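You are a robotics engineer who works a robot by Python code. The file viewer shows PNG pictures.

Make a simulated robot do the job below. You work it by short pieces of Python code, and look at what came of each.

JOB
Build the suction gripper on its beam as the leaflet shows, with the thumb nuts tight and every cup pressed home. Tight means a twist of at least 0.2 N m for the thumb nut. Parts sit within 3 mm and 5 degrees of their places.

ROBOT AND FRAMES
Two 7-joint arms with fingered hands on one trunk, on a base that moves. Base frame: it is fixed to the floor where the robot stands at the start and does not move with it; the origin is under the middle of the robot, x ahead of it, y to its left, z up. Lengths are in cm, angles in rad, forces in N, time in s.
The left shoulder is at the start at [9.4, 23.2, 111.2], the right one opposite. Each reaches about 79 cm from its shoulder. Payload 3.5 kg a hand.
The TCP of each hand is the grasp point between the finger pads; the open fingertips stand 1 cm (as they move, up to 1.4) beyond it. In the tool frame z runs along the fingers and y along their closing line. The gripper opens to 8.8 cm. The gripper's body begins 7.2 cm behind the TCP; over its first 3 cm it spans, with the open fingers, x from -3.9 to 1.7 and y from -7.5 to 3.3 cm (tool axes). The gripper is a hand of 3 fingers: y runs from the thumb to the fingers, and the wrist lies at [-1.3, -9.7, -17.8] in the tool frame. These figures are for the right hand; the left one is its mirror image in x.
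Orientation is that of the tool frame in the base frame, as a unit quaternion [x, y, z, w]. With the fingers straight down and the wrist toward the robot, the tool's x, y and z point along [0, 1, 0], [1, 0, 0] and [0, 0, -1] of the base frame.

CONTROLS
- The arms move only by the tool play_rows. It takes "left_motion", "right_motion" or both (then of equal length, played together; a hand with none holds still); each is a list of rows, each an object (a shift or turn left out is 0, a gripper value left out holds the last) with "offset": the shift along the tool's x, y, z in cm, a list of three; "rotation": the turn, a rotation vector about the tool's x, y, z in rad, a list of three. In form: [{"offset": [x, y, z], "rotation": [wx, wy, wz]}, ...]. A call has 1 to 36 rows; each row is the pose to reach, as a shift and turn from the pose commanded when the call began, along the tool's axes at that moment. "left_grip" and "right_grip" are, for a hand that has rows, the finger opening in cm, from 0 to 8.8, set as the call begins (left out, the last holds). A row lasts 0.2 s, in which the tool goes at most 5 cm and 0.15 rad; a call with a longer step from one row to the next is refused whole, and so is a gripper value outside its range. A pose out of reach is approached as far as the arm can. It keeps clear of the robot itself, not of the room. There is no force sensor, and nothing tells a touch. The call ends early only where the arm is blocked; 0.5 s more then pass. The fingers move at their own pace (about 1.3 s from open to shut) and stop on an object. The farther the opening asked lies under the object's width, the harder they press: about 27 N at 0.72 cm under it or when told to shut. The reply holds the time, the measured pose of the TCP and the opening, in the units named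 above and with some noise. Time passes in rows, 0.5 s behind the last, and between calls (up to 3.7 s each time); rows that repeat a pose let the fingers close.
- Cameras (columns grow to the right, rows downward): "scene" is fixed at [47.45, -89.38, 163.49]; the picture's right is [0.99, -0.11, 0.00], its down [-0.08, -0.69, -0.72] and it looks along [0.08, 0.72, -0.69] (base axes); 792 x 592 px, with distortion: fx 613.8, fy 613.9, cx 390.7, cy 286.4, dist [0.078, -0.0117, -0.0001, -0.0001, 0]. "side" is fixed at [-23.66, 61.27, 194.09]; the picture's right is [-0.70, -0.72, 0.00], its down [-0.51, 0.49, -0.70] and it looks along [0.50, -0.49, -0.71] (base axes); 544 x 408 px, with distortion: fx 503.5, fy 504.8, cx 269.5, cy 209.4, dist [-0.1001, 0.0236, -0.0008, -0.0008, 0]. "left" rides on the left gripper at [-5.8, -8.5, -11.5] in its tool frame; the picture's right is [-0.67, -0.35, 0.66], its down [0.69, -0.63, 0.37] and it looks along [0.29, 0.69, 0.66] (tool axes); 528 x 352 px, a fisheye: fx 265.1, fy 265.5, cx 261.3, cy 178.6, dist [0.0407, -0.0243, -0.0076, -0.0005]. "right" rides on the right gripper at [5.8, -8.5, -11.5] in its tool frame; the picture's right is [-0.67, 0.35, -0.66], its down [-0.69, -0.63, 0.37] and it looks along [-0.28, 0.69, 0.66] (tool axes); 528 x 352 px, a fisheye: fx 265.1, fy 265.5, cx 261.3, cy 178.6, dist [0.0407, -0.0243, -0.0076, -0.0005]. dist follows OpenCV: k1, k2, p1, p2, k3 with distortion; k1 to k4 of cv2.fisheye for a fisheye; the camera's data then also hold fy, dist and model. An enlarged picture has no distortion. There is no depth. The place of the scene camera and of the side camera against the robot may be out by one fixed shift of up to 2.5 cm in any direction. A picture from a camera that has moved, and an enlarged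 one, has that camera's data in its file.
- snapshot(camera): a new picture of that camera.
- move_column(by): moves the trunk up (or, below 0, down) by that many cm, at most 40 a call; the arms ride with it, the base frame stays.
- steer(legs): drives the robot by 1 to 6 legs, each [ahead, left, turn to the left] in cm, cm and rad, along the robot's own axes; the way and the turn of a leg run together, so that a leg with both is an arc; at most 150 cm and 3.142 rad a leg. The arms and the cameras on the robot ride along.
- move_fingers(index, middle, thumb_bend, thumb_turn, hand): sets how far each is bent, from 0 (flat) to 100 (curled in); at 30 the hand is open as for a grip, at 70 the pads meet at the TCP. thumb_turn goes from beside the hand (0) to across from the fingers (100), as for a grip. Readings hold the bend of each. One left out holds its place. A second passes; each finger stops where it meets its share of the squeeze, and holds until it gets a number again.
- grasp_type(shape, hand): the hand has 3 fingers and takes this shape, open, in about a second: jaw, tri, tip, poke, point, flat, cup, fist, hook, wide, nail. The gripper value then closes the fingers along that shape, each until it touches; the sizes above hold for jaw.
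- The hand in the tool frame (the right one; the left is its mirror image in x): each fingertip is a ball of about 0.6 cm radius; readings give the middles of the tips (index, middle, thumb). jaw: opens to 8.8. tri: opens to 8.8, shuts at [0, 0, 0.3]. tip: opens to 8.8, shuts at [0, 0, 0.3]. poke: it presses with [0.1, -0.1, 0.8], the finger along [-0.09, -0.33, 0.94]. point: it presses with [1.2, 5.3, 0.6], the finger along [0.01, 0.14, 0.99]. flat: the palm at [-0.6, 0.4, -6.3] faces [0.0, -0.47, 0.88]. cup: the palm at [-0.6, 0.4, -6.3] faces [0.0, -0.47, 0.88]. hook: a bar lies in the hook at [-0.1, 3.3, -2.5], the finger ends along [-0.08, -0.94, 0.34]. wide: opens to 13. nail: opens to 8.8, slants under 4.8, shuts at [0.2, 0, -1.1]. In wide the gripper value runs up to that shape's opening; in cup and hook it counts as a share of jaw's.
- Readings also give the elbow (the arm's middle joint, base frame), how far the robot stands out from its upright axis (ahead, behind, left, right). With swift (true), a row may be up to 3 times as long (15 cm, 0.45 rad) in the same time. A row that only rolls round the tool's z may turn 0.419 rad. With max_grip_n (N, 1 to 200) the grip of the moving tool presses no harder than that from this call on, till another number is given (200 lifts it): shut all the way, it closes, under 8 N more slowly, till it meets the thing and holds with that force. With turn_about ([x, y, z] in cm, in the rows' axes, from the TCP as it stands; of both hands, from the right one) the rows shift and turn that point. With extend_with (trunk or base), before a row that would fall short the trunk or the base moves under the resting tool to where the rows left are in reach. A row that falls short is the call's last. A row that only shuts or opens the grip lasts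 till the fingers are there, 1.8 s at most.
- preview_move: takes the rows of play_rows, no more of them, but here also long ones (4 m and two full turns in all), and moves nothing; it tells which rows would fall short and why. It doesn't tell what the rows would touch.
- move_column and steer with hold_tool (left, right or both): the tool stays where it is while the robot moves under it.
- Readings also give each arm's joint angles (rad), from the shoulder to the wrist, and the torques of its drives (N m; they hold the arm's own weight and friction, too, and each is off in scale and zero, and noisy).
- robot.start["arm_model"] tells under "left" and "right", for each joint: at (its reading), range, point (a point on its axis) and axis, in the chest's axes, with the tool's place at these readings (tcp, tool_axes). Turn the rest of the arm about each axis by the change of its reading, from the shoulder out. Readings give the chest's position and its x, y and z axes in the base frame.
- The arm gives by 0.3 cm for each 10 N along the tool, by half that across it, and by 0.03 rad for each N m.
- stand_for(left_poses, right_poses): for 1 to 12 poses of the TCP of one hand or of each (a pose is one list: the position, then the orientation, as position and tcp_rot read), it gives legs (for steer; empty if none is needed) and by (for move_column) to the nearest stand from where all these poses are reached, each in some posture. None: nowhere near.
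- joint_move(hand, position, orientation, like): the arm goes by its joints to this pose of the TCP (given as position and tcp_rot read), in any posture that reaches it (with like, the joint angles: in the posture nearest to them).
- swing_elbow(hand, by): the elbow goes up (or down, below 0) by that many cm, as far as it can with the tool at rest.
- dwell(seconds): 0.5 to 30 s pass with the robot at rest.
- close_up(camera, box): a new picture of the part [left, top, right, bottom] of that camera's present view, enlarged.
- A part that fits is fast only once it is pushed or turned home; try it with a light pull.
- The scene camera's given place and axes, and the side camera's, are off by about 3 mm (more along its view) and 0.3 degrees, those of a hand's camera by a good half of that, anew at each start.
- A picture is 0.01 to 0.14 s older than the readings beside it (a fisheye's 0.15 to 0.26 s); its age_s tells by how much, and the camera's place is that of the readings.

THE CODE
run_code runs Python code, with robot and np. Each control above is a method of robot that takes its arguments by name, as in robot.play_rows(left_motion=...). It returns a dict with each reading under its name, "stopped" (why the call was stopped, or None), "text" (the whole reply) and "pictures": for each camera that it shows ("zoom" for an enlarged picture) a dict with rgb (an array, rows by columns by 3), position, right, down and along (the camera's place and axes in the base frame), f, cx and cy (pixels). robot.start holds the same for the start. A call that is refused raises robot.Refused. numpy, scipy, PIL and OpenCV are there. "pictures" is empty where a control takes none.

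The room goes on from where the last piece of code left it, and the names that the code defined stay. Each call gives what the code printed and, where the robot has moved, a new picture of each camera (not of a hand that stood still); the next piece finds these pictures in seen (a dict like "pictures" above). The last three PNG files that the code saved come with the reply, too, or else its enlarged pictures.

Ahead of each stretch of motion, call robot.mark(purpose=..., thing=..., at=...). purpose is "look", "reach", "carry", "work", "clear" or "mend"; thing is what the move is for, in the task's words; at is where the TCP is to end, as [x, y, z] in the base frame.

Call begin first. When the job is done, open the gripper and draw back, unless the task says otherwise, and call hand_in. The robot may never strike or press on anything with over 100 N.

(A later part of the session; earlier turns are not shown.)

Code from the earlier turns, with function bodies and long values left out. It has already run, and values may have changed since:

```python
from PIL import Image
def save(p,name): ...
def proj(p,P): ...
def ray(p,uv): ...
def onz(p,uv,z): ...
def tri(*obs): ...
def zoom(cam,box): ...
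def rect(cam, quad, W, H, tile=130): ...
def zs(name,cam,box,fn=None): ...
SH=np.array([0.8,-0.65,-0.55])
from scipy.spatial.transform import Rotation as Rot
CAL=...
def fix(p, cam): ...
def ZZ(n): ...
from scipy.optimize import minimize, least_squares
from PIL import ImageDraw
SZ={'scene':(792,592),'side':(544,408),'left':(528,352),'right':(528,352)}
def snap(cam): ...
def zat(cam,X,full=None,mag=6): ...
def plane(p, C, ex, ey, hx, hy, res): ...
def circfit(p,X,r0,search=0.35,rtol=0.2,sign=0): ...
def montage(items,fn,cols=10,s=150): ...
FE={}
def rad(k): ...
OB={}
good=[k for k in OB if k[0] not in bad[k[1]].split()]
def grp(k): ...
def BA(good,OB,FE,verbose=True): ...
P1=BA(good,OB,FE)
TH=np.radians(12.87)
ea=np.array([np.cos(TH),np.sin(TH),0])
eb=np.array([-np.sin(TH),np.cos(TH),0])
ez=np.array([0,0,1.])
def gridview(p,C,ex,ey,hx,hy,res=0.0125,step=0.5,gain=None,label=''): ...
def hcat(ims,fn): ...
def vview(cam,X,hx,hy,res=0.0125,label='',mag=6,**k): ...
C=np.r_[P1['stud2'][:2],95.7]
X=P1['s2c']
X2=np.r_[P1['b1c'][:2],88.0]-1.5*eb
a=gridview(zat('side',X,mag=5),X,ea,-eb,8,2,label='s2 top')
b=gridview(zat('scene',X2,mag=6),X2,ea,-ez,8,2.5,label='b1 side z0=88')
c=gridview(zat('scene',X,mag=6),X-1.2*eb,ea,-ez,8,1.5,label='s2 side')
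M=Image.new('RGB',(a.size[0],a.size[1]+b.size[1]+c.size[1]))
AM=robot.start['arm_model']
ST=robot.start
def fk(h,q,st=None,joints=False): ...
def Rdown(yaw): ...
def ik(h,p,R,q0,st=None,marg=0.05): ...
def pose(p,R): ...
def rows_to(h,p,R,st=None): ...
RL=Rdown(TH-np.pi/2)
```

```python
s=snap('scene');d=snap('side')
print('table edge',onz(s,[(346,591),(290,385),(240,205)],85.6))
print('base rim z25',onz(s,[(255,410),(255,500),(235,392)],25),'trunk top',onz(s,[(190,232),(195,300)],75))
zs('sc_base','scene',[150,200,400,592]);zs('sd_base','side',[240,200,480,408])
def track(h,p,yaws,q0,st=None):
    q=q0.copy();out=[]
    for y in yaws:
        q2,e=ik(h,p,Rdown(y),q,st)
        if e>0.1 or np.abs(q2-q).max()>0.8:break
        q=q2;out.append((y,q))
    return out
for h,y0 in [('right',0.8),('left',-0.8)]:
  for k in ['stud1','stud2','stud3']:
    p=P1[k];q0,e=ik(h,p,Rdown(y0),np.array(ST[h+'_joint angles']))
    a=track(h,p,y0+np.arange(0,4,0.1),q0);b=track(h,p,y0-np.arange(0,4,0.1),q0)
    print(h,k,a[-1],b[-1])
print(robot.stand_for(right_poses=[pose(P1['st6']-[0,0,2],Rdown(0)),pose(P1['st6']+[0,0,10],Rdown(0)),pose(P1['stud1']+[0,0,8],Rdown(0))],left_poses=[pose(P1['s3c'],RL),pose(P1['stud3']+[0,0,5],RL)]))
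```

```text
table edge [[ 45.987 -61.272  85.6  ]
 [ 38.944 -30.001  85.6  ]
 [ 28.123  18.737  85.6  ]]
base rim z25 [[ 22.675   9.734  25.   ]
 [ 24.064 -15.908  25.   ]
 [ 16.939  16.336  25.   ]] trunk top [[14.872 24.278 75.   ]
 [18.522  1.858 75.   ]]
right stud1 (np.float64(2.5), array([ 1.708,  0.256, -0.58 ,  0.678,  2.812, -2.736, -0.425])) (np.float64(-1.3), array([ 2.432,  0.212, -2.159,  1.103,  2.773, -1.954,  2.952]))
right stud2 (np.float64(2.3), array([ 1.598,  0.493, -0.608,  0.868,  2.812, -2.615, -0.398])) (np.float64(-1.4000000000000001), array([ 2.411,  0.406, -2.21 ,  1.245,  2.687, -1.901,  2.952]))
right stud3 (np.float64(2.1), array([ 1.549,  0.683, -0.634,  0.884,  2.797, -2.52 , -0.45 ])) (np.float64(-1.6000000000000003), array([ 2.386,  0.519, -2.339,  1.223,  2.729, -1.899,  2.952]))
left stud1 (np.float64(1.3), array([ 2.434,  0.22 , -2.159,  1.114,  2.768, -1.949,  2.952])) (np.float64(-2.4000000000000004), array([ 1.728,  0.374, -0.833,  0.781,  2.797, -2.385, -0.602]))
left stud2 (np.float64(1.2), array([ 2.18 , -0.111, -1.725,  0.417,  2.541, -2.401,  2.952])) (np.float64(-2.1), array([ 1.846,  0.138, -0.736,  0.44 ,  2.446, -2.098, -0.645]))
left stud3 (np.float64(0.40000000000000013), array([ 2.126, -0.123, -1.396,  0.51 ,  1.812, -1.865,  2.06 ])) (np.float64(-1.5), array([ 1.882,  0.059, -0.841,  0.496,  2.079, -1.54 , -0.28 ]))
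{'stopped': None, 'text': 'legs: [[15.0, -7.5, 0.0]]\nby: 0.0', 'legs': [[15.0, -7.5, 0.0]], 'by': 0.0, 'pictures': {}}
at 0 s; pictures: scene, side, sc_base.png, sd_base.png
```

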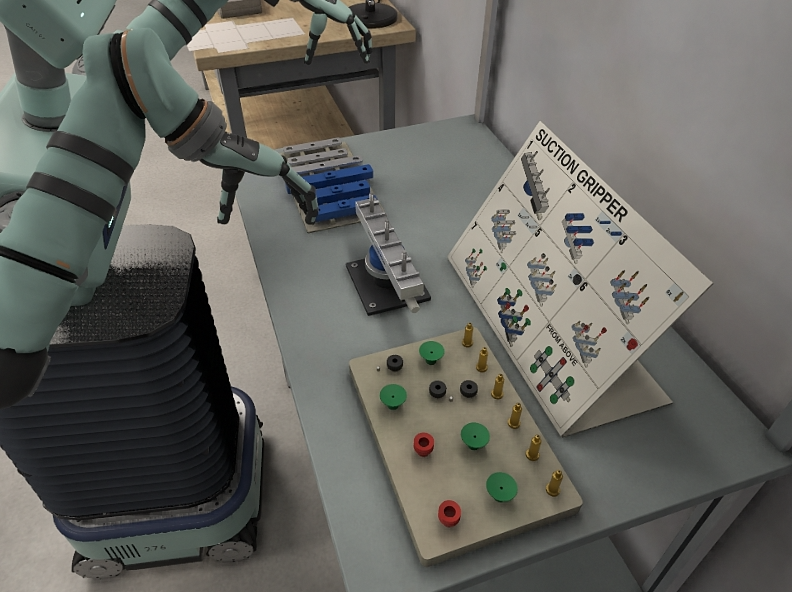

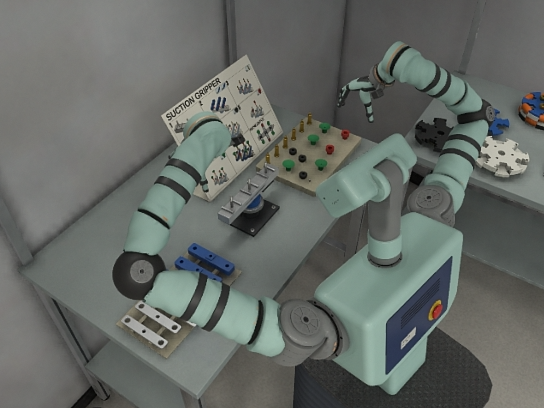

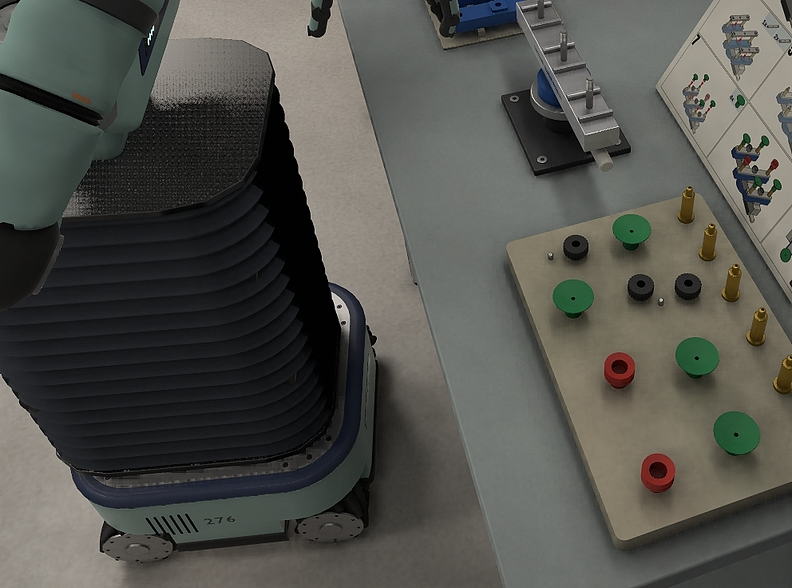

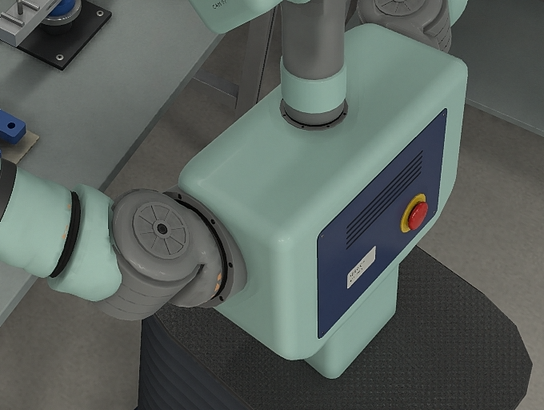

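```python
print('other table',onz(d,[(405,135),(416,165),(544,208),(443,75)],85))
def stand(a,b,th):
    Rz=Rot.from_euler('z',th).as_matrix()
    return {'chest axes':(Rz@np.array(ST['chest axes']).T).T,'chest position':Rz@np.array(ST['chest position'])+a*ea+b*eb}
for (a,b,th) in [(3,-20,TH),(4,-17,TH),(3,-15,0.1),(4,-22,TH)]:
    st=stand(a,b,th);print('--',a,b,th)
    for k,dz in [('b1c',0),('s3c',0),('stud3',5),('stud1',5)]:
        print('L',k,ik('left',P1[k]+[0,0,dz],RL,np.array(ST['left_joint angles']),st))
    for k,dz in [('st6',-2),('r2',0),('n1',0),('stud1',5)]:
        print('R',k,ik('right',P1[k]+[0,0,dz],Rdown(TH),np.array(ST['right_joint angles']),st))
    for k in ['stud1','stud3']:
        p=P1[k];y0=0.8;q0,e=ik('right',p,Rdown(y0),np.array(ST['right_joint angles']),st)
        A=track('right',p,y0+np.arange(0,4,0.1),q0,st);B=track('right',p,y0-np.arange(0,4,0.1),q0,st)
        print(k,A[-1],B[-1])
```

```text
other table [[  47.522  -74.866   85.   ]
 [  35.254  -63.823   85.   ]
 [  -4.966  -76.361   85.   ]
 [  60.689 -121.589   85.   ]]
-- 3 -20 0.2246238747316702
L b1c (array([ 0.918,  1.081, -0.497,  1.782,  2.283, -1.681, -0.33 ]), np.float64(0.0026105877749154453))
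L s3c (array([ 0.734,  1.182, -0.11 ,  1.106,  2.625, -2.332, -0.726]), np.float64(0.0024800298146818393))
L stud3 (array([ 1.662,  0.403, -0.715,  1.351,  2.116, -1.775,  0.223]), np.float64(0.00036249933923097405))
L stud1 (array([ 1.417,  0.774, -0.51 ,  1.63 ,  2.377, -1.989,  0.21 ]), np.float64(0.00038542271234175954))
R st6 (array([ 0.784,  1.502, -0.552,  1.533,  1.679, -1.091,  0.572]), np.float64(0.0004458463208358176))
R r2 (array([ 1.126,  2.105, -1.349,  2.1  ,  1.582, -0.52 ,  0.648]), np.float64(0.00070122033378567))
R n1 (array([ 0.933,  1.266, -0.715,  2.423,  1.389, -1.815,  1.853]), np.float64(0.0003732478063659598))
R stud1 (array([ 1.93 ,  0.443, -1.098,  1.616,  1.865, -2.175,  2.255]), np.float64(0.0002560310658724228))
stud1 (np.float64(2.9000000000000004), array([ 1.8  ,  0.085, -0.659,  0.599,  2.812, -2.672, -0.531])) (np.float64(-0.9000000000000001), array([ 2.479,  0.072, -2.042,  1.069,  2.765, -1.975,  2.952]))
stud3 (np.float64(2.5), array([ 1.453,  0.675, -0.642,  1.351,  2.808, -2.374, -0.305])) (np.float64(-1.2), array([ 2.627,  0.41 , -2.364,  1.567,  2.761, -1.665,  2.952]))
-- 4 -17 0.2246238747316702
L b1c (array([ 0.959,  1.069, -0.565,  1.849,  2.228, -1.605, -0.27 ]), np.float64(0.0026529262663809567))
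L s3c (array([ 0.683,  1.317, -0.29 ,  1.288,  2.652, -2.029, -0.837]), np.float64(0.004118447066767984))
L stud3 (array([ 1.704,  0.344, -0.752,  1.314,  2.083, -1.726,  0.235]), np.float64(0.0003770294792765342))
L stud1 (array([ 1.42 ,  0.677, -0.483,  1.652,  2.321, -2.028,  0.306]), np.float64(0.0003134052542975622))
R st6 (array([ 0.726,  1.543, -0.525,  1.481,  1.759, -1.045,  0.449]), np.float64(0.00048629709972789327))
R r2 (array([ 1.193,  2.141, -1.46 ,  2.036,  1.763, -0.477,  0.392]), np.float64(0.0007485113384736598))
R n1 (array([ 0.822,  1.4  , -0.633,  2.454,  1.361, -1.667,  1.756]), np.float64(0.0004557403939933128))
R stud1 (array([ 1.907,  0.542, -1.091,  1.749,  1.91 , -2.199,  2.302]), np.float64(0.0002533700271735761))
stud1 (np.float64(2.8), array([ 1.68 ,  0.264, -0.73 ,  0.95 ,  2.797, -2.481, -0.452])) (np.float64(-0.9000000000000001), array([ 2.534,  0.174, -2.074,  1.273,  2.725, -1.863,  2.952]))
stud3 (np.float64(2.4000000000000004), array([ 1.375,  0.772, -0.586,  1.472,  2.784, -2.32 , -0.251])) (np.float64(-1.3), array([ 2.676,  0.431, -2.46 ,  1.638,  2.808, -1.608,  2.952]))
-- 3 -15 0.1
L b1c (array([ 0.881,  1.256, -0.568,  1.932,  2.231, -1.432, -0.306]), np.float64(0.000879160080784277))
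L s3c (array([ 0.364,  1.455, -0.105,  1.39 ,  2.69 , -1.874, -0.913]), np.float64(0.0034513158658595927))
L stud3 (array([ 1.663,  0.461, -0.746,  1.384,  2.067, -1.719,  0.3  ]), np.float64(0.0003492445898473029))
L stud1 (array([ 1.394,  0.86 , -0.524,  1.73 ,  2.321, -1.894,  0.295]), np.float64(0.0003803556006922102))
R st6 (array([ 1.006,  1.266, -0.595,  1.259,  1.699, -1.215,  0.364]), np.float64(0.00038577978588594225))
R r2 (array([ 0.29 ,  1.059,  0.349,  1.842,  1.624, -1.716,  0.56 ]), np.float64(0.0005111432424334667))
R n1 (array([ 0.89 ,  1.175, -0.623,  2.3  ,  1.38 , -1.746,  1.585]), np.float64(0.0014756244023808153))
R stud1 (array([ 1.902,  0.427, -1.058,  1.632,  1.813, -2.123,  2.125]), np.float64(0.0002356363498571971))
stud1 (np.float64(2.8), array([ 1.822,  0.058, -0.683,  0.575,  2.812, -2.647, -0.565])) (np.float64(-1.0), array([ 2.487,  0.046, -2.025,  1.054,  2.768, -1.983,  2.952]))
stud3 (np.float64(2.4000000000000004), array([ 1.503,  0.62 , -0.669,  1.24 ,  2.806, -2.398, -0.349])) (np.float64(-1.3), array([ 2.578,  0.39 , -2.321,  1.48 ,  2.754, -1.723,  2.952]))
-- 4 -22 0.2246238747316702
L b1c (array([ 0.882,  1.163, -0.498,  1.808,  2.327, -1.639, -0.391]), np.float64(0.0008677742045119579))
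L s3c (array([ 0.715,  1.209, -0.1  ,  1.063,  2.658, -2.366, -0.759]), np.float64(0.0007343509622411832))
L stud3 (array([ 1.618,  0.456, -0.688,  1.454,  2.135, -1.807,  0.273]), np.float64(0.0003344115519194405))
L stud1 (array([ 1.373,  0.822, -0.469,  1.687,  2.417, -2.014,  0.227]), np.float64(0.0003963319305234693))
R st6 (array([ 0.774,  1.537, -0.573,  1.634,  1.639, -1.074,  0.671]), np.float64(0.0004642250065938931))
R r2 (array([ 1.148,  2.125, -1.362,  2.188,  1.461, -0.544,  0.8  ]), np.float64(0.0007259892921238989))
R n1 (array([ 0.983,  1.205, -0.765,  2.457,  1.416, -1.922,  1.967]), np.float64(0.00034828621792307277))
R stud1 (array([ 1.964,  0.39 , -1.116,  1.581,  1.876, -2.174,  2.287]), np.float64(0.0002677258815455146))
stud1 (np.float64(2.9000000000000004), array([ 1.827,  0.05 , -0.693,  0.575,  2.775, -2.586, -0.587])) (np.float64(-0.8), array([ 2.452,  0.066, -1.935,  1.079,  2.672, -2.007,  2.952]))
stud3 (np.float64(2.5), array([ 1.45 ,  0.637, -0.634,  1.388,  2.767, -2.339, -0.271])) (np.float64(-1.1), array([ 2.63 ,  0.41 , -2.292,  1.605,  2.703, -1.661,  2.952]))
at 0 s; pictures: none, as the robot has not moved
```

```python
LOG=[];RD=dict(ST)
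def upd(r,show=True,h=None):
    global RD
    RD.update({k:v for k,v in r.items() if k not in('pictures',)});LOG.append({k:v for k,v in r.items() if k!='pictures'})
    if r.get('stopped'):print('STOPPED',r['stopped'])
    return r
def meas(h):return np.array(RD[h+'_position']),Rot.from_quat(RD[h+'_tcp_rot']).as_matrix()
robot.mark(purpose='reach',thing='the beam and the trays of parts',at=[55.3,5.3,117.8])
r=upd(robot.steer(legs=[[5.5,-14.3,0.1]]));print(r['text'])
```

```text
clock: 2.0
left_position: [55.14, 5.37, 117.72]
left_tcp_rot: [0.67, 0.743, -0.001, -0.002]
left_opening: 8.77
left_shape: jaw
left_bend: [30.0, 30.0, 30.0, 97.0]
left_fingertips: [[-0.48, 4.85, 0.19], [0.88, 5.04, 0.32], [-0.03, -4.97, 0.08]]
left_joint angles: [2.089, 1.171, -1.086, 1.827, 2.217, -2.059, 1.824]
left_joint torques: [10.89, 2.51, 5.08, -2.3, -0.18, -0.16, 0.06]
left_elbow: [32.55, 28.85, 124.87]
right_position: [49.54, -40.77, 119.2]
right_tcp_rot: [0.671, 0.742, -0.001, -0.002]
right_opening: 8.76
right_shape: jaw
right_bend: [30.0, 30.0, 30.0, 97.0]
right_fingertips: [[0.49, 4.9, 0.15], [-0.79, 5.04, 0.29], [0.0, -5.06, 0.13]]
right_joint angles: [1.599, 1.752, -0.468, 2.063, 2.529, -2.152, 1.58]
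right_joint torques: [6.2, 3.08, 3.52, -2.51, -0.31, 0.02, 0.17]
right_elbow: [27.64, -63.05, 120.35]
trunk travel left (down, up): [-17.5, 28.0]
robot x, y, heading: [6.46, -14.03, 0.103]
stands out: [57.1, 24.7, 46.6, 57.8]
chest position: [9.82, -13.8, 109.4]
chest axes: [[0.9729, 0.1004, -0.2083], [-0.1024, 0.9947, 0.0008], [0.2072, 0.0205, 0.9781]]
at 2 s; pictures: scene, right, left, side
```

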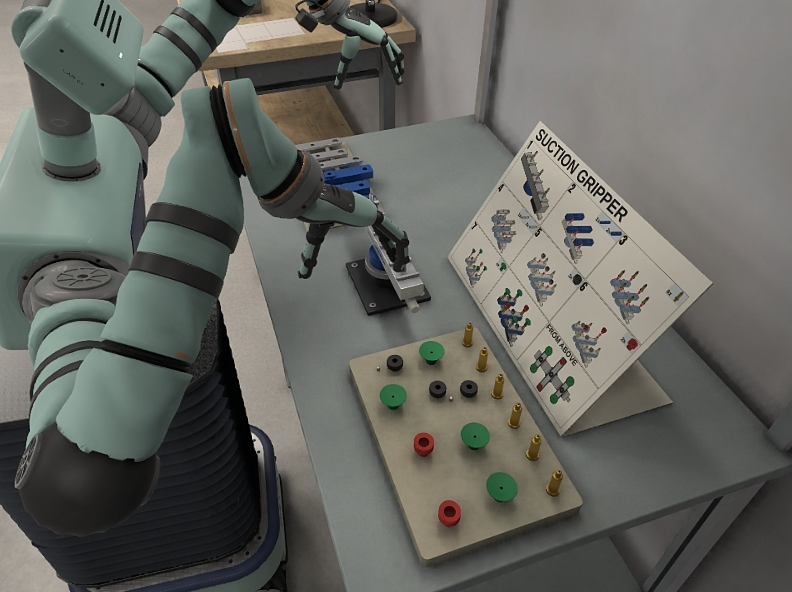

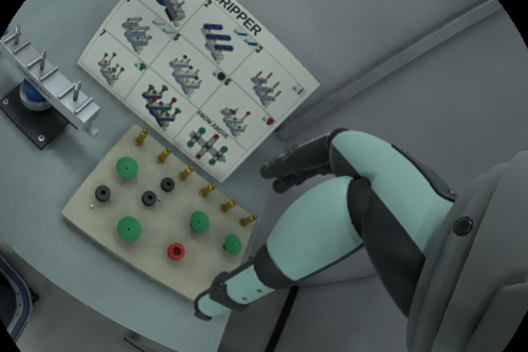

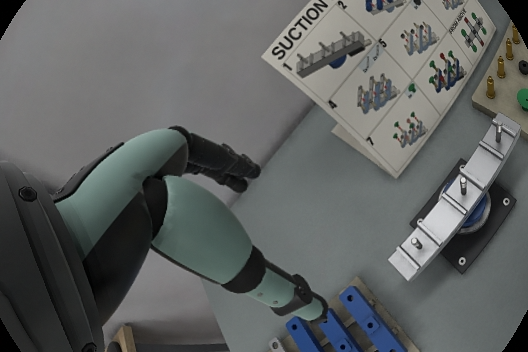

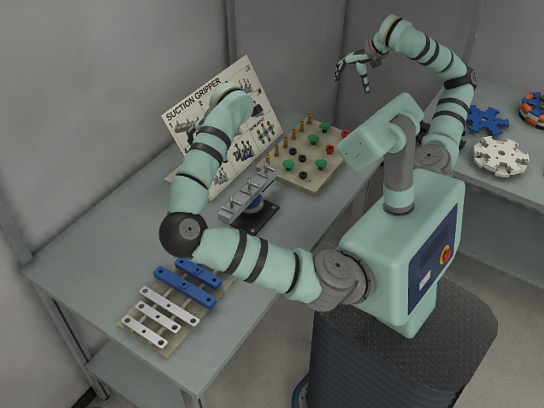

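```python
FE.update(P1)
FE['b2n']=2*P1['b2c']-P1['b2f'];FE['b2n'][2]=P1['b2f'][2];FE['b3n']=2*P1['b3c']-P1['b3f'];FE['b3n'][2]=P1['b2f'][2]
FE['s3f']=2*P1['s3c']-P1['s3n'];FE['s1f']=P1['s1c']+8*ea;FE['s1n']=P1['s1c']-8*ea
def rad(k):
    if k.startswith('stud'):return 0.29
    if k.startswith('scr'):return 0.58
    if k.startswith('st'):return 0.15
    if k[0]=='g':return 0.18
    if k[0]=='r':return 0.735
    if k[0]=='n':return 0.42
    if k[2]=='c':return 0.44 if k[0]=='b' else 0.47
    return 0.53 if k[0]=='b' else 0.73
def strip(p):return {k:v for k,v in p.items() if k!='rgb'}
OBS=[(k[0],k[1],0,strip(OB[k][0]),OB[k][1]) for k in good]
def observe(cams,keys,vid,search=0.2,fn='m1.png'):
    out=[];items=[]
    for cam in cams:
        full=snap(cam)
        for k in keys:
            X=FE[k];z=zat(cam,X,full)
            if z is None:continue
            Y,r,s,im=circfit(z,X,rad(k),search=search,rtol=0.06)
            out.append((k,cam,vid,strip(z['raw']),proj(z,Y)[0]));items.append((f'{k} {cam} {np.linalg.norm(Y-X):.2f} s{s:.2f}',im))
    montage(items,fn);return out
o1=observe(['left','right'],list(FE),1);o2=observe(['side'],[k for k in FE if k[0] in 'bs' and k[1] in '123'],1,fn='m2.png',search=0.1)
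```

```text
at 2 s; pictures: m1.png, m2.png
```

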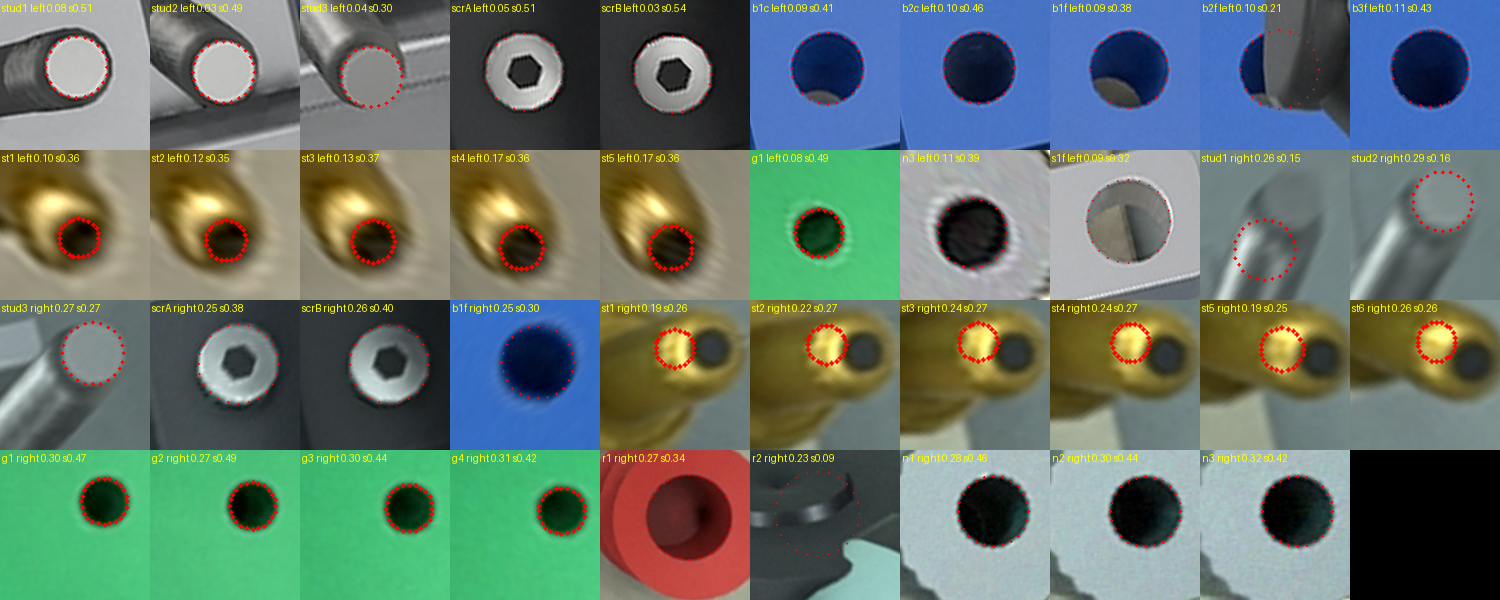

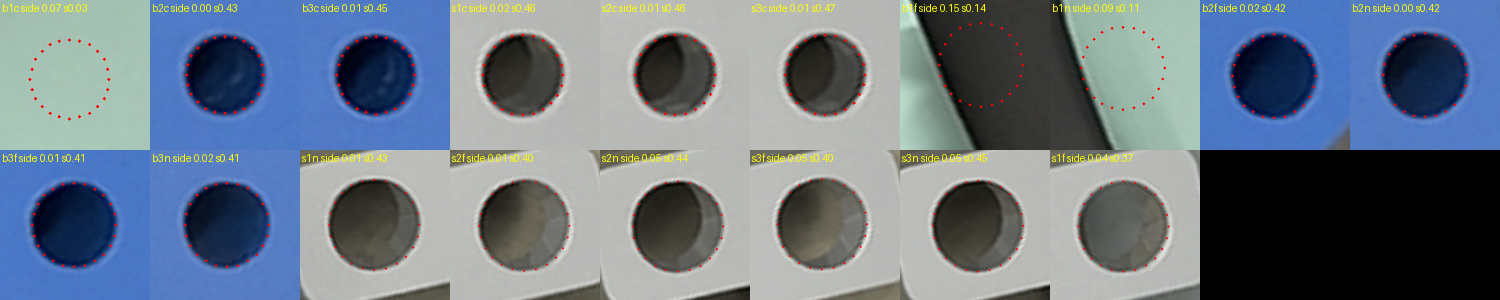

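```python
def keep(o,bad):
    bad=[tuple(b.split(':')) for b in bad.split()]
    return [x for x in o if (x[0],x[1][0]) not in bad]
OBS+=keep(o1,'b2f:l stud3:l stud1:r stud2:r st1:r st2:r st3:r st4:r st5:r st6:r r2:r')+keep(o2,'b1c:s b1f:s b1n:s')
def camfix(p,cam,t,w):
    R=np.array([p['right'],p['down'],p['along']]).T;u,_,vt=np.linalg.svd(R);R=u@vt
    return p['position']+(t if cam[0]=='s' else R@t),R@Rot.from_rotvec(w).as_matrix()
def BA2(OBS):
    names=sorted({o[0] for o in OBS});G=sorted({grp(k) for k in names});cams=list(SZ)
    views=sorted({(o[1],o[2]) for o in OBS if o[1][0]!='s'})
    D={}
    for k,c,v,p,uv in OBS:
        R=np.array([p['right'],p['down'],p['along']]).T;d=np.linalg.solve(R,ray(p,uv)[0]);d/=np.linalg.norm(d)
        D.setdefault((c,v if c[0]!='s' else 0),[p,[],[]]);e=D[(c,v if c[0]!='s' else 0)];e[1].append(names.index(k));e[2].append(d)
    gi=[G.index(grp(k)) for k in names];n0=27+len(G);n1=n0+2*len(names)
    def unpack(v):
        for i,c in enumerate(cams):
            t=v[3+6*i:6+6*i];w=v[6+6*i:9+6*i];CAL[c]=((t+v[:3]) if c[0]=='s' else t.copy(),w.copy())
        return np.c_[v[n0:n1].reshape(-1,2),v[27:n0][gi]]
    def res(v):
        P=unpack(v);Rs=[]
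        for (c,vi),(p,idx,dd) in D.items():
            o,R=camfix(p,c,*CAL[c])
            if c[0]!='s':
                n=v[n1+6*views.index((c,vi)):][:6];R2=Rot.from_rotvec(n[3:]).as_matrix()
                tcp=o+R@np.array(TCPC[c]);o=tcp+R2@(o-tcp)+n[:3];R=R2@R
            d=np.array(dd)@R.T;e=P[idx]-o;Rs.append(((e-d*(d*e).sum(1)[:,None])/0.015).ravel())
        for i,c in enumerate(cams):
            s=(0.25,0.004) if c[0]=='s' else (0.13,0.0025)
            Rs+=[v[3+6*i:6+6*i]/s[0],v[6+6*i:9+6*i]/s[1]]
        Rs.append((v[n1:].reshape(-1,6)/[.05,.05,.05,.002,.002,.002]).ravel())
        return np.concatenate(Rs)
    v0=np.r_[SH,np.zeros(24),[np.mean([FE[k][2] for k in names if grp(k)==g]) for g in G],np.ravel([FE[k][:2] for k in names]),np.zeros(6*len(views))]
    o=least_squares(res,v0,loss='soft_l1',f_scale=2.5);r=res(o.x);P=unpack(o.x)
    print('shift',o.x[:3],'rms',np.sqrt((r[:3*len(OBS)]**2).mean()*3)*0.015);print(CAL)
    for i,vw in enumerate(views):print(vw,o.x[n1+6*i:][:3],(o.x[n1+6*i:][3:6]*1000).round(1))
    cov=np.linalg.inv(o.jac.T@o.jac);j=n0+2*names.index('stud1');print('sd stud1',np.sqrt(np.diag(cov))[[j,j+1,27+G.index('stud')]])
    return dict(zip(names,P))
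TCPC={}
for h,sg in [('left',1),('right',-1)]:
    Rc=np.array([[-0.67,-0.35*sg,0.66*sg],[0.69*sg,-0.63,0.37],[0.29*sg,0.69,0.66]]);TCPC[h]=Rc@-np.array([-5.8*sg,-8.5,-11.5])
P2=BA2(OBS)
for k in ['stud1','stud2','stud3','b1c','s3c','st1','st6']:print(k,P2[k],P2[k]-FE[k])
FE.update(P2)
```

```text
shift [ 0.608 -1.016 -0.034] rms 0.0075897957879322
{'scene': (array([ 0.54 , -0.915,  0.152]), array([ 0.   ,  0.001, -0.002])), 'side': (array([ 0.676, -1.118, -0.219]), array([-0.001, -0.003, -0.002])), 'left': (array([0.085, 0.085, 0.146]), array([ 0.   ,  0.   , -0.002])), 'right': (array([ 0.102, -0.009, -0.184]), array([ 0.001, -0.002,  0.001]))}
('left', 0) [0.003 0.034 0.022] [-1.2 -0.5 -0.9]
('left', 1) [ 0.002 -0.028 -0.051] [ 0.1 -0.2  1.7]
('right', 0) [0.031 0.063 0.024] [ 0.3 -2.   0.6]
('right', 1) [-0.036 -0.071  0.002] [ 1.   2.9 -0.2]
sd stud1 [0.113 0.105 0.123]
stud1 [54.614  0.157 99.891] [-0.053  0.076  0.092]
stud2 [56.504 -8.103 99.891] [-0.063  0.081  0.092]
stud3 [ 58.418 -16.37   99.891] [-0.049  0.079  0.092]
b1c [49.8   12.351 89.219] [-0.04   0.041  0.082]
s3c [43.881 38.216 87.618] [-0.04  0.01  0.07]
st1 [ 67.799 -26.006  92.226] [-0.039  0.095  0.104]
st6 [ 73.795 -52.263  92.226] [-0.034  0.13   0.104]
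at 2 s; pictures: none, as the robot has not moved
```

```python
from scipy.spatial.transform import Slerp
CMD={h:meas(h) for h in ['left','right']}
def mkpath(start,wps,acc=1.6,w=0.135):
    # wps: (p,R,v[,blend]); returns function of time fraction and the duration in rows
    P=[np.array(start[0],float)]+[np.array(x[0],float) for x in wps];Rr=[start[1]]
    for x in wps:Rr.append(Rr[-1] if x[1] is None else x[1])
    V=[x[2] for x in wps];B=[0]+[x[3] if len(x)>3 else 0 for x in wps];B[-1]=0
    n=len(wps);L=[max(np.linalg.norm(P[i+1]-P[i]),1e-6) for i in range(n)]
    U=[];Q=[];VV=[]
    def at(u):
        i=min(int(u),n-1);return P[i]+(P[i+1]-P[i])*(u-i)
    for i in range(n):
        a=min(B[i]/L[i],0.5);b=min(B[i+1]/L[i],0.5)
        for t in np.linspace(a,1-b,60,endpoint=False):U.append(i+t);Q.append(at(i+t));VV.append(V[i])
        if i<n-1 and B[i+1]>0:
            c=min(B[i+1]/L[i+1],0.5);u0,u2=i+1-b,i+1+c
            for t in np.linspace(0,1,40,endpoint=False):
                U.append((1-t)**2*u0+2*t*(1-t)*(i+1)+t*t*u2);Q.append((1-t)**2*at(u0)+2*t*(1-t)*P[i+1]+t*t*at(u2));VV.append(V[i]*(1-t)+V[i+1]*t)
    U.append(n);Q.append(P[-1]);VV.append(V[-1]);U=np.array(U,float);Q=np.array(Q);VV=np.array(VV)
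    sl=Slerp(np.arange(n+1),Rot.from_matrix(Rr));RR=sl(np.clip(U,0,n))
    dp=np.linalg.norm(np.diff(Q,axis=0),axis=1);da=(RR[:-1].inv()*RR[1:]).magnitude()
    ds=np.maximum(np.maximum(dp,da*4.5/w),1e-7);vl=ds/np.maximum(np.maximum(dp/VV[:-1],da/w),1e-9);vl=np.minimum(vl,4.7)
    v=np.r_[0,np.minimum(vl[:-1],vl[1:]),0]
    for i in range(len(ds)):v[i+1]=min(v[i+1],np.sqrt(v[i]**2+2*acc*ds[i]))
    for i in range(len(ds))[::-1]:v[i]=min(v[i],np.sqrt(v[i+1]**2+2*acc*ds[i]))
    T=np.r_[0,np.cumsum(2*ds/np.maximum(v[:-1]+v[1:],1e-6))]
    def f(fr):
        t=fr*T[-1];return np.array([np.interp(t,T,Q[:,j]) for j in range(3)]),sl(np.clip(np.interp(t,T,U),0,n)).as_matrix()
    return f,T[-1]
def torows(h,poses):
    p0,R0=CMD[h]
    return [{'offset':[float(x) for x in R0.T@(p-p0)],'rotation':[float(x) for x in Rot.from_matrix(R0.T@R).as_rotvec()]} for p,R in poses]
def status(h):
    p,R=meas(h);pc,Rc=CMD[h]
    print(h,'t',RD['clock'],'pos',p,'err',(p-pc).round(2),'rot err mrad',(Rot.from_matrix(R@Rc.T).as_rotvec()*1000).round(0),'open',RD[h+'_opening'],'q',RD[h+'_joint angles'],'chest z',RD['chest position'][2])
    print('    tips',RD[h+'_fingertips'],'tau',RD[h+'_joint torques'])
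def playposes(PS,preview=False,quiet=False,**kw):
    a={h+'_motion':torows(h,ps) for h,ps in PS.items()}
    if preview:
        print(len(list(PS.values())[0]),'rows:',robot.preview_move(**a)['text']);return
    r=upd(robot.play_rows(**a,**kw))
    for h,ps in PS.items():
        CMD[h]=ps[-1] if not r.get('stopped') else meas(h)
        if not quiet:status(h)
    if r.get('stopped'):print(r['text'])
    return r
def go(left=None,right=None,preview=False,acc=1.6,hold=0,quiet=False,**kw):
    fs={h:mkpath(CMD[h],w,acc) for h,w in [('left',left),('right',right)] if w}
    N=max(1,int(np.ceil(max(t for f,t in fs.values())-0.05)))
    return playposes({h:[f(min(i/N,1)) for i in range(1,N+1+hold)] for h,(f,t) in fs.items()},preview,quiet,**kw)
def grip(h,val,n=1,**kw):
    return playposes({h:[CMD[h]]*n},**{h+'_grip':val},**kw)
def mark(p,t,at):robot.mark(purpose=p,thing=t,at=[round(float(x),1) for x in at])
RR0=Rdown(TH)
ZB=FE['b1f'][2]   # top face of the arms on the tray
G=np.r_[FE['b1c'][:2],ZB-0.55+0.3]
wl=[(G+[0,0,7],RL,4.6,4),(G,RL,1.5)];wr=[(FE['st6']+[0,0,5],RR0,4)]
go(left=wl,right=wr,preview=True)
```

```text
17 rows: every row is in reach
left fingertips at the last pose, as now bent (base frame): [[50.4, 7.5, 88.5], [51.8, 7.7, 88.4], [48.7, 17.2, 88.6]]
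right fingertips at the last pose, as now bent (base frame): [[78.3, -50.6, 97.3], [78.8, -52.0, 97.2], [68.8, -53.4, 97.4]]
at 2 s; pictures: scene, side
```

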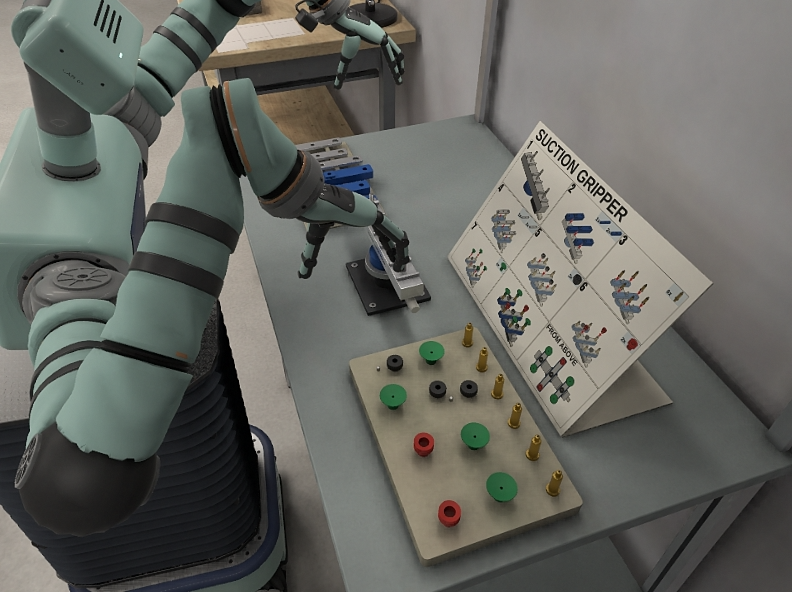

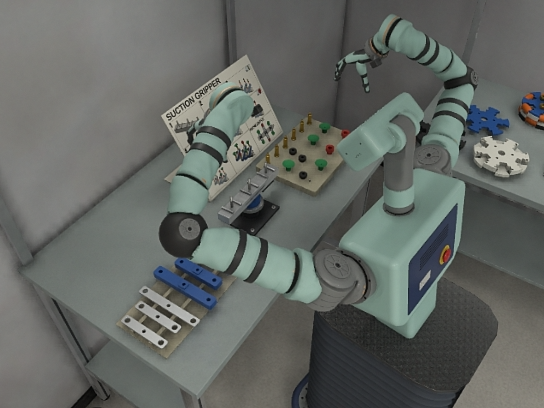

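```python
mark('reach','short blue arm',G)
wl=[(G+[0,0,8],RL,4.6,4),(G+[0,0,2.5],RL,2)]
r=go(left=wl,right=wr,left_grip=4.4,right_grip=3.0)
```

```text
left t 6.4 pos [49.81 12.2  91.31] err [ 0.01 -0.15  0.24] rot err mrad [ 0. -4. -0.] open 4.37 q [0.885, 1.26, -0.506, 1.955, 2.267, -1.492, -0.248] chest z 109.6
    tips [[-0.44, 2.84, 0.45], [0.83, 2.79, 0.27], [-0.11, -2.89, 0.19]] tau [8.57, 7.85, 5.69, 0.57, 0.35, 0.19, -0.02]
right t 6.4 pos [ 73.74 -52.23  97.61] err [-0.06  0.03  0.38] rot err mrad [1. 2. 4.] open 3.02 q [1.087, 1.299, -0.49, 1.281, 1.777, -1.44, 0.449] chest z 109.6
    tips [[0.52, 2.01, 0.31], [-1.0, 2.1, 0.22], [0.03, -2.2, 0.17]] tau [11.23, 9.26, 5.11, 0.45, -0.08, 0.28, 0.06]
at 6 s; pictures: scene, right, left, side
```

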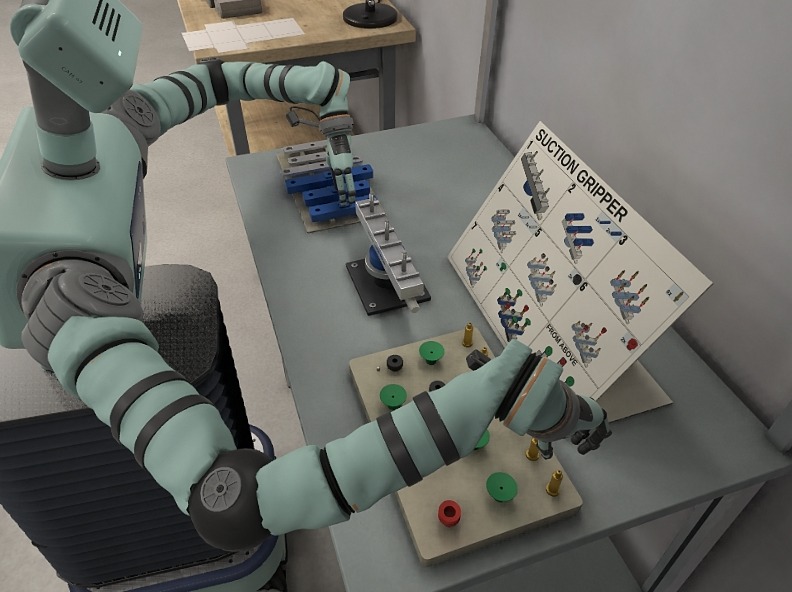

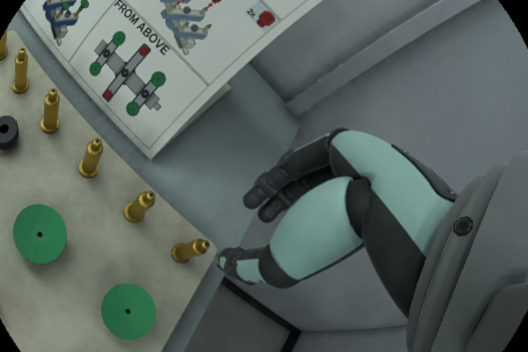

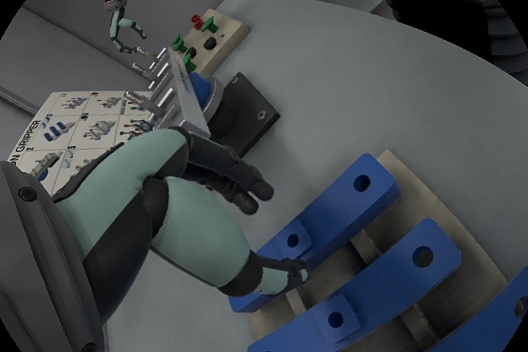

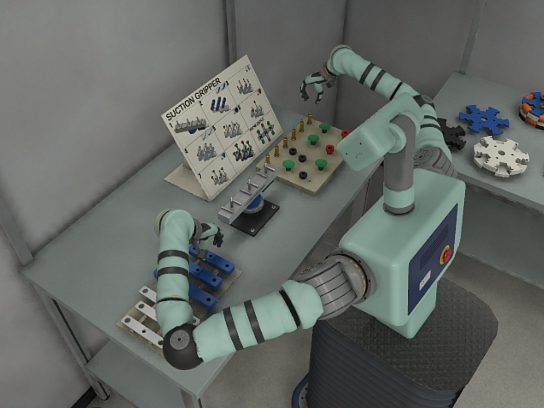

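```python
o1=observe(['left','right'],list(FE),2,search=0.35)
```

```text
at 6 s; pictures: m1.png
```

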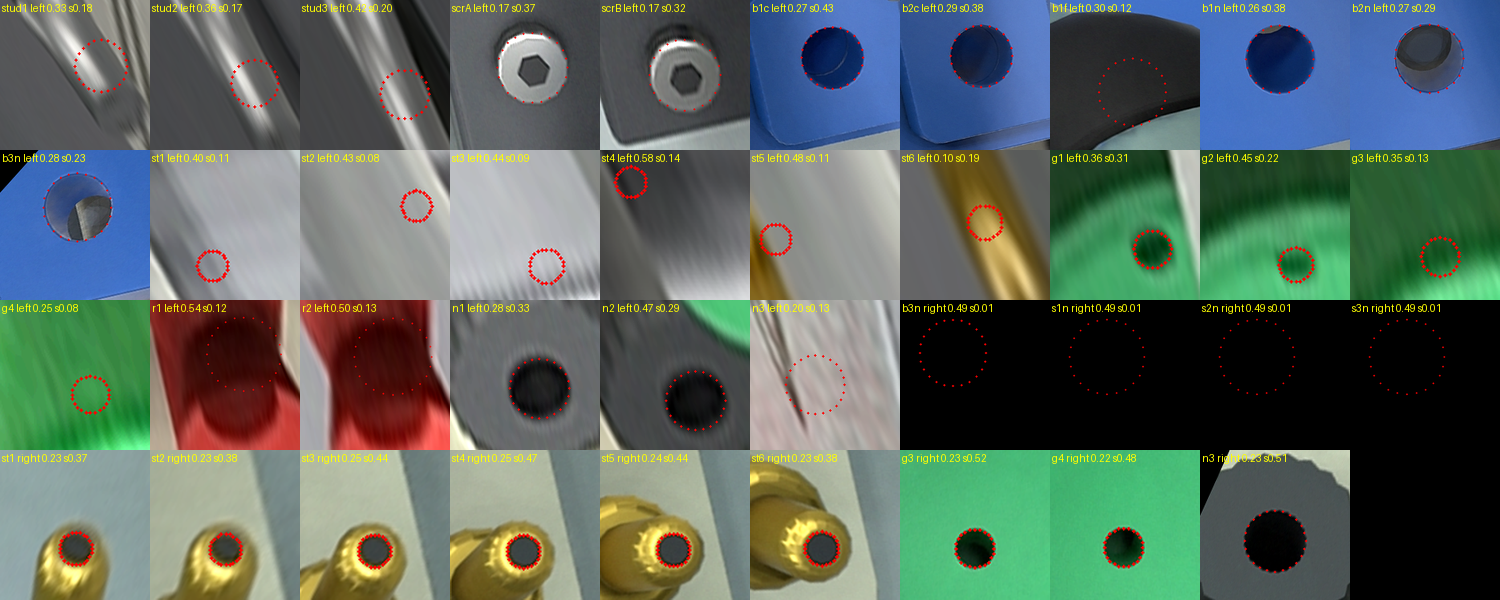

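```python
def only(o,ok):
    ok=[tuple(b.split(':')) for b in ok.split()];return [x for x in o if (x[0],x[1][0]) in ok]
OBS+=only(o1,'scrA:l scrB:l b1c:l b2c:l b1n:l b2n:l b3n:l g1:l n1:l st1:r st2:r st3:r st4:r st5:r st6:r g3:r g4:r n3:r')
P2=BA2(OBS)
for k in ['stud1','stud2','stud3','b1c','s3c','st1','st6']:print(k,P2[k],P2[k]-FE[k])
FE.update(P2)
```

```text
shift [ 0.719 -0.9    0.007] rms 0.007524427229106361
{'scene': (array([ 0.598, -0.911,  0.212]), array([-0.   ,  0.002, -0.   ])), 'side': (array([ 0.84 , -0.888, -0.198]), array([-0.001, -0.002, -0.001])), 'left': (array([0.01 , 0.034, 0.336]), array([ 0.001,  0.001, -0.002])), 'right': (array([ 0.057, -0.162, -0.132]), array([-0.   , -0.001,  0.001]))}
('left', 0) [-0.001  0.053  0.053] [-1.3 -0.7 -1.1]
('left', 1) [-0.002 -0.039 -0.02 ] [ 0.  -0.3  1.5]
('left', 2) [ 0.006 -0.027 -0.061] [ 0.9  0.3 -0.3]
('right', 0) [0.022 0.033 0.022] [ 0.4 -1.7  0. ]
('right', 1) [-0.038 -0.136  0.004] [ 1.   3.4 -0.8]
('right', 2) [ 0.011  0.093 -0.   ] [-0.7 -0.4  0.1]
sd stud1 [0.049 0.052 0.114]
stud1 [54.781  0.215 99.836] [ 0.168  0.058 -0.055]
stud2 [56.661 -8.054 99.836] [ 0.157  0.049 -0.055]
stud3 [ 58.566 -16.326  99.836] [ 0.147  0.044 -0.055]
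b1c [49.978 12.424 89.152] [ 0.178  0.074 -0.067]
s3c [44.092 38.32  87.545] [ 0.211  0.104 -0.073]
st1 [ 67.935 -25.995  92.166] [ 0.136  0.011 -0.06 ]
st6 [ 73.897 -52.289  92.166] [ 0.102 -0.025 -0.06 ]
at 6 s; pictures: none, as the robot has not moved
```

```python
def tipsW(h):
    p,R=meas(h);return p+np.array(RD[h+'_fingertips'])@R.T
def lookat(z,X,half,n=400,up=None):
    d=np.array(X)-z['position'];d/=np.linalg.norm(d);up=ez if up is None else up
    ex=np.cross(d,up);ex/=np.linalg.norm(ex);ey=np.cross(d,ex);res=2*half/n
    im=plane(z,X,ex,ey,half,half,res);D=np.linalg.norm(np.array(X)-z['position'])
    v={'position':z['position'],'right':ex,'down':ey,'along':d,'f':D/res,'cx':half/res,'cy':half/res,'rgb':im,'cam':z.get('cam')}
    return v
def view(cam,X,half,n=500,full=None):
    full=full or snap(cam);X=np.array(X,float);d=X-full['position'];d/=np.linalg.norm(d);ex=np.cross(d,ez);ex/=np.linalg.norm(ex);ey=np.cross(d,ex)
    c=proj(full,[X+half*(a*ex+b*ey) for a in(-1,0,1) for b in (-1,0,1)]);W,H=SZ[cam]
    lo=np.maximum(c.min(0)-2,0);hi=np.minimum(c.max(0)+2,[W,H])
    if (hi-lo).min()<4:return None
    m=(lo+hi)/2;s=np.maximum(hi-lo,[W/6.,H/6. if cam[0]=='s' else W/6.]);lo=np.clip(m-s/2,0,np.array([W,H])-s)
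    z=fix(zoom(cam,list(lo)+list(lo+s)),cam);v=lookat(z,X,half,n);v['raw']=strip(z['raw']);return v
def show(v,pts=None,balls=None,label='',gain=None):
    im=v['rgb'].astype(float);g=gain or 235/max(np.percentile(im,99),40);im=255*np.clip(im*g/255,0,1)**0.85
    I=Image.fromarray(im.astype(np.uint8));d=ImageDraw.Draw(I)
    if pts is not None and len(pts):
        for u in proj(v,pts):d.rectangle([u[0]-.5,u[1]-.5,u[0]+.5,u[1]+.5],fill=(255,0,0))
    for c,r in balls or []:
        u=proj(v,c)[0];rr=r*v['f']/((c-v['position'])@v['along']);d.ellipse([u[0]-rr,u[1]-rr,u[0]+rr,u[1]+rr],outline=(255,255,0))
    d.text((3,3),label or str(v.get('cam')),fill=(0,255,255));return I
for h,fn in [('left','m1.png'),('right','m2.png')]:
    hcat([show(view(c,meas(h)[0],4.5),balls=[(t,0.6) for t in tipsW(h)]) for c in ['scene','side',h]],fn)
```

```text
at 6 s; pictures: m1.png, m2.png
```

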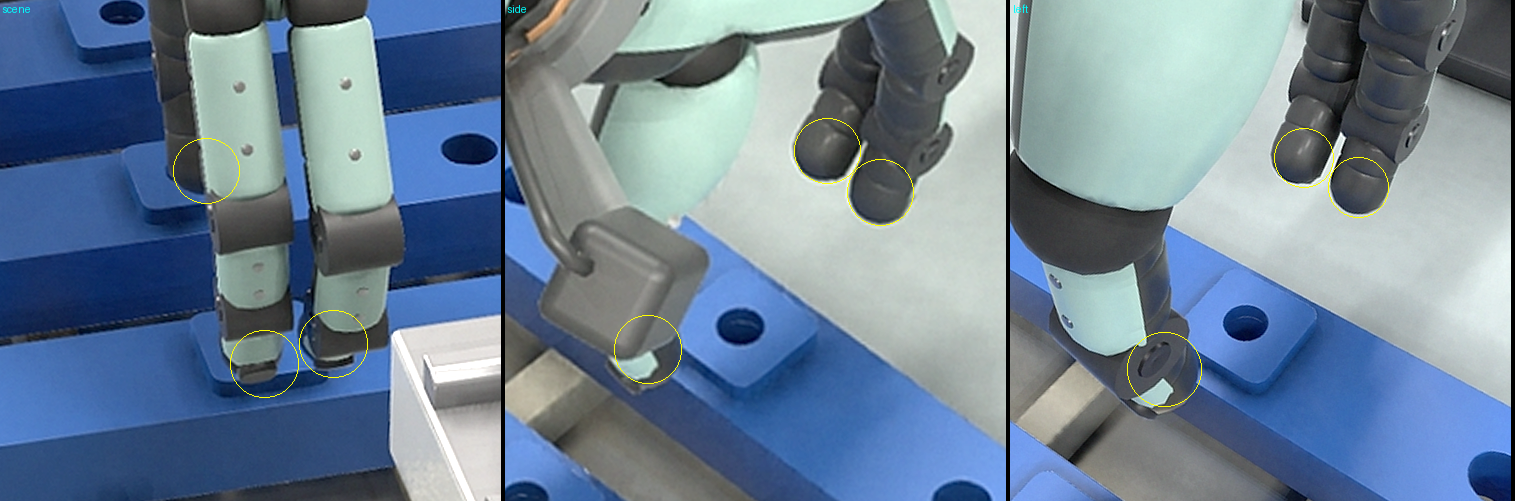

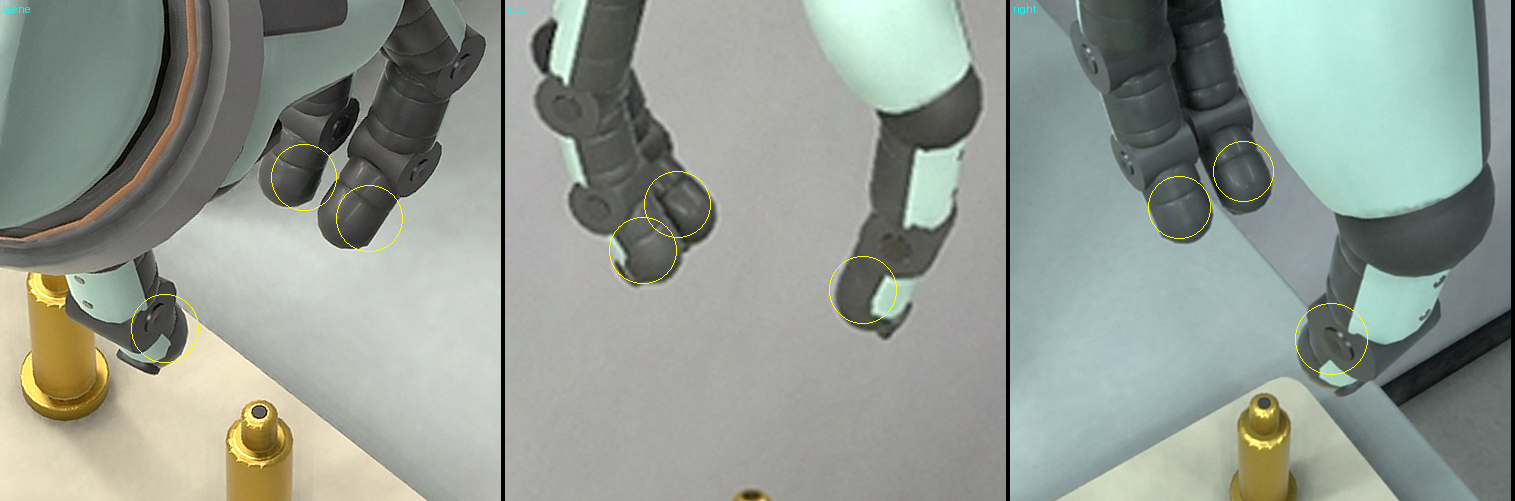

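```python
CMD['left']=(np.array([49.81,12.19,91.26]),CMD['left'][1])
CMD['right']=(np.array([73.76,-52.18,97.48]),CMD['right'][1])
ZB=FE['b1f'][2]
G=np.r_[FE['b1c'][:2],ZB-0.3]
go(left=[(G,RL,1.5)])
r=grip('left',0,max_grip_n=20)
hcat([show(view(c,meas('left')[0],8),balls=[(t,0.6) for t in tipsW('left')]) for c in ['scene','side','left']],'m1.png')
```

```text
left t 7.5 pos [49.87 12.58 88.43] err [-0.11  0.16 -0.02] rot err mrad [ 0. -4. -0.] open 4.37 q [0.827, 1.227, -0.515, 1.934, 2.208, -1.459, -0.302] chest z 109.59
    tips [[-0.44, 2.84, 0.45], [0.83, 2.79, 0.27], [-0.11, -2.89, 0.19]] tau [8.6, 8.12, 6.04, 1.11, 0.36, 0.24, -0.03]
left t 9.1 pos [49.86 12.55 88.42] err [-0.12  0.13 -0.03] rot err mrad [ 0. -4. -0.] open 2.27 q [0.827, 1.227, -0.515, 1.934, 2.208, -1.459, -0.302] chest z 109.59
    tips [[-0.48, 1.67, 0.36], [0.97, 1.85, 0.29], [0.01, -1.99, 0.18]] tau [9.48, 7.61, 5.71, 0.42, 0.28, 0.14, -0.03]
at 9 s; pictures: scene, left, side, m1.png
```

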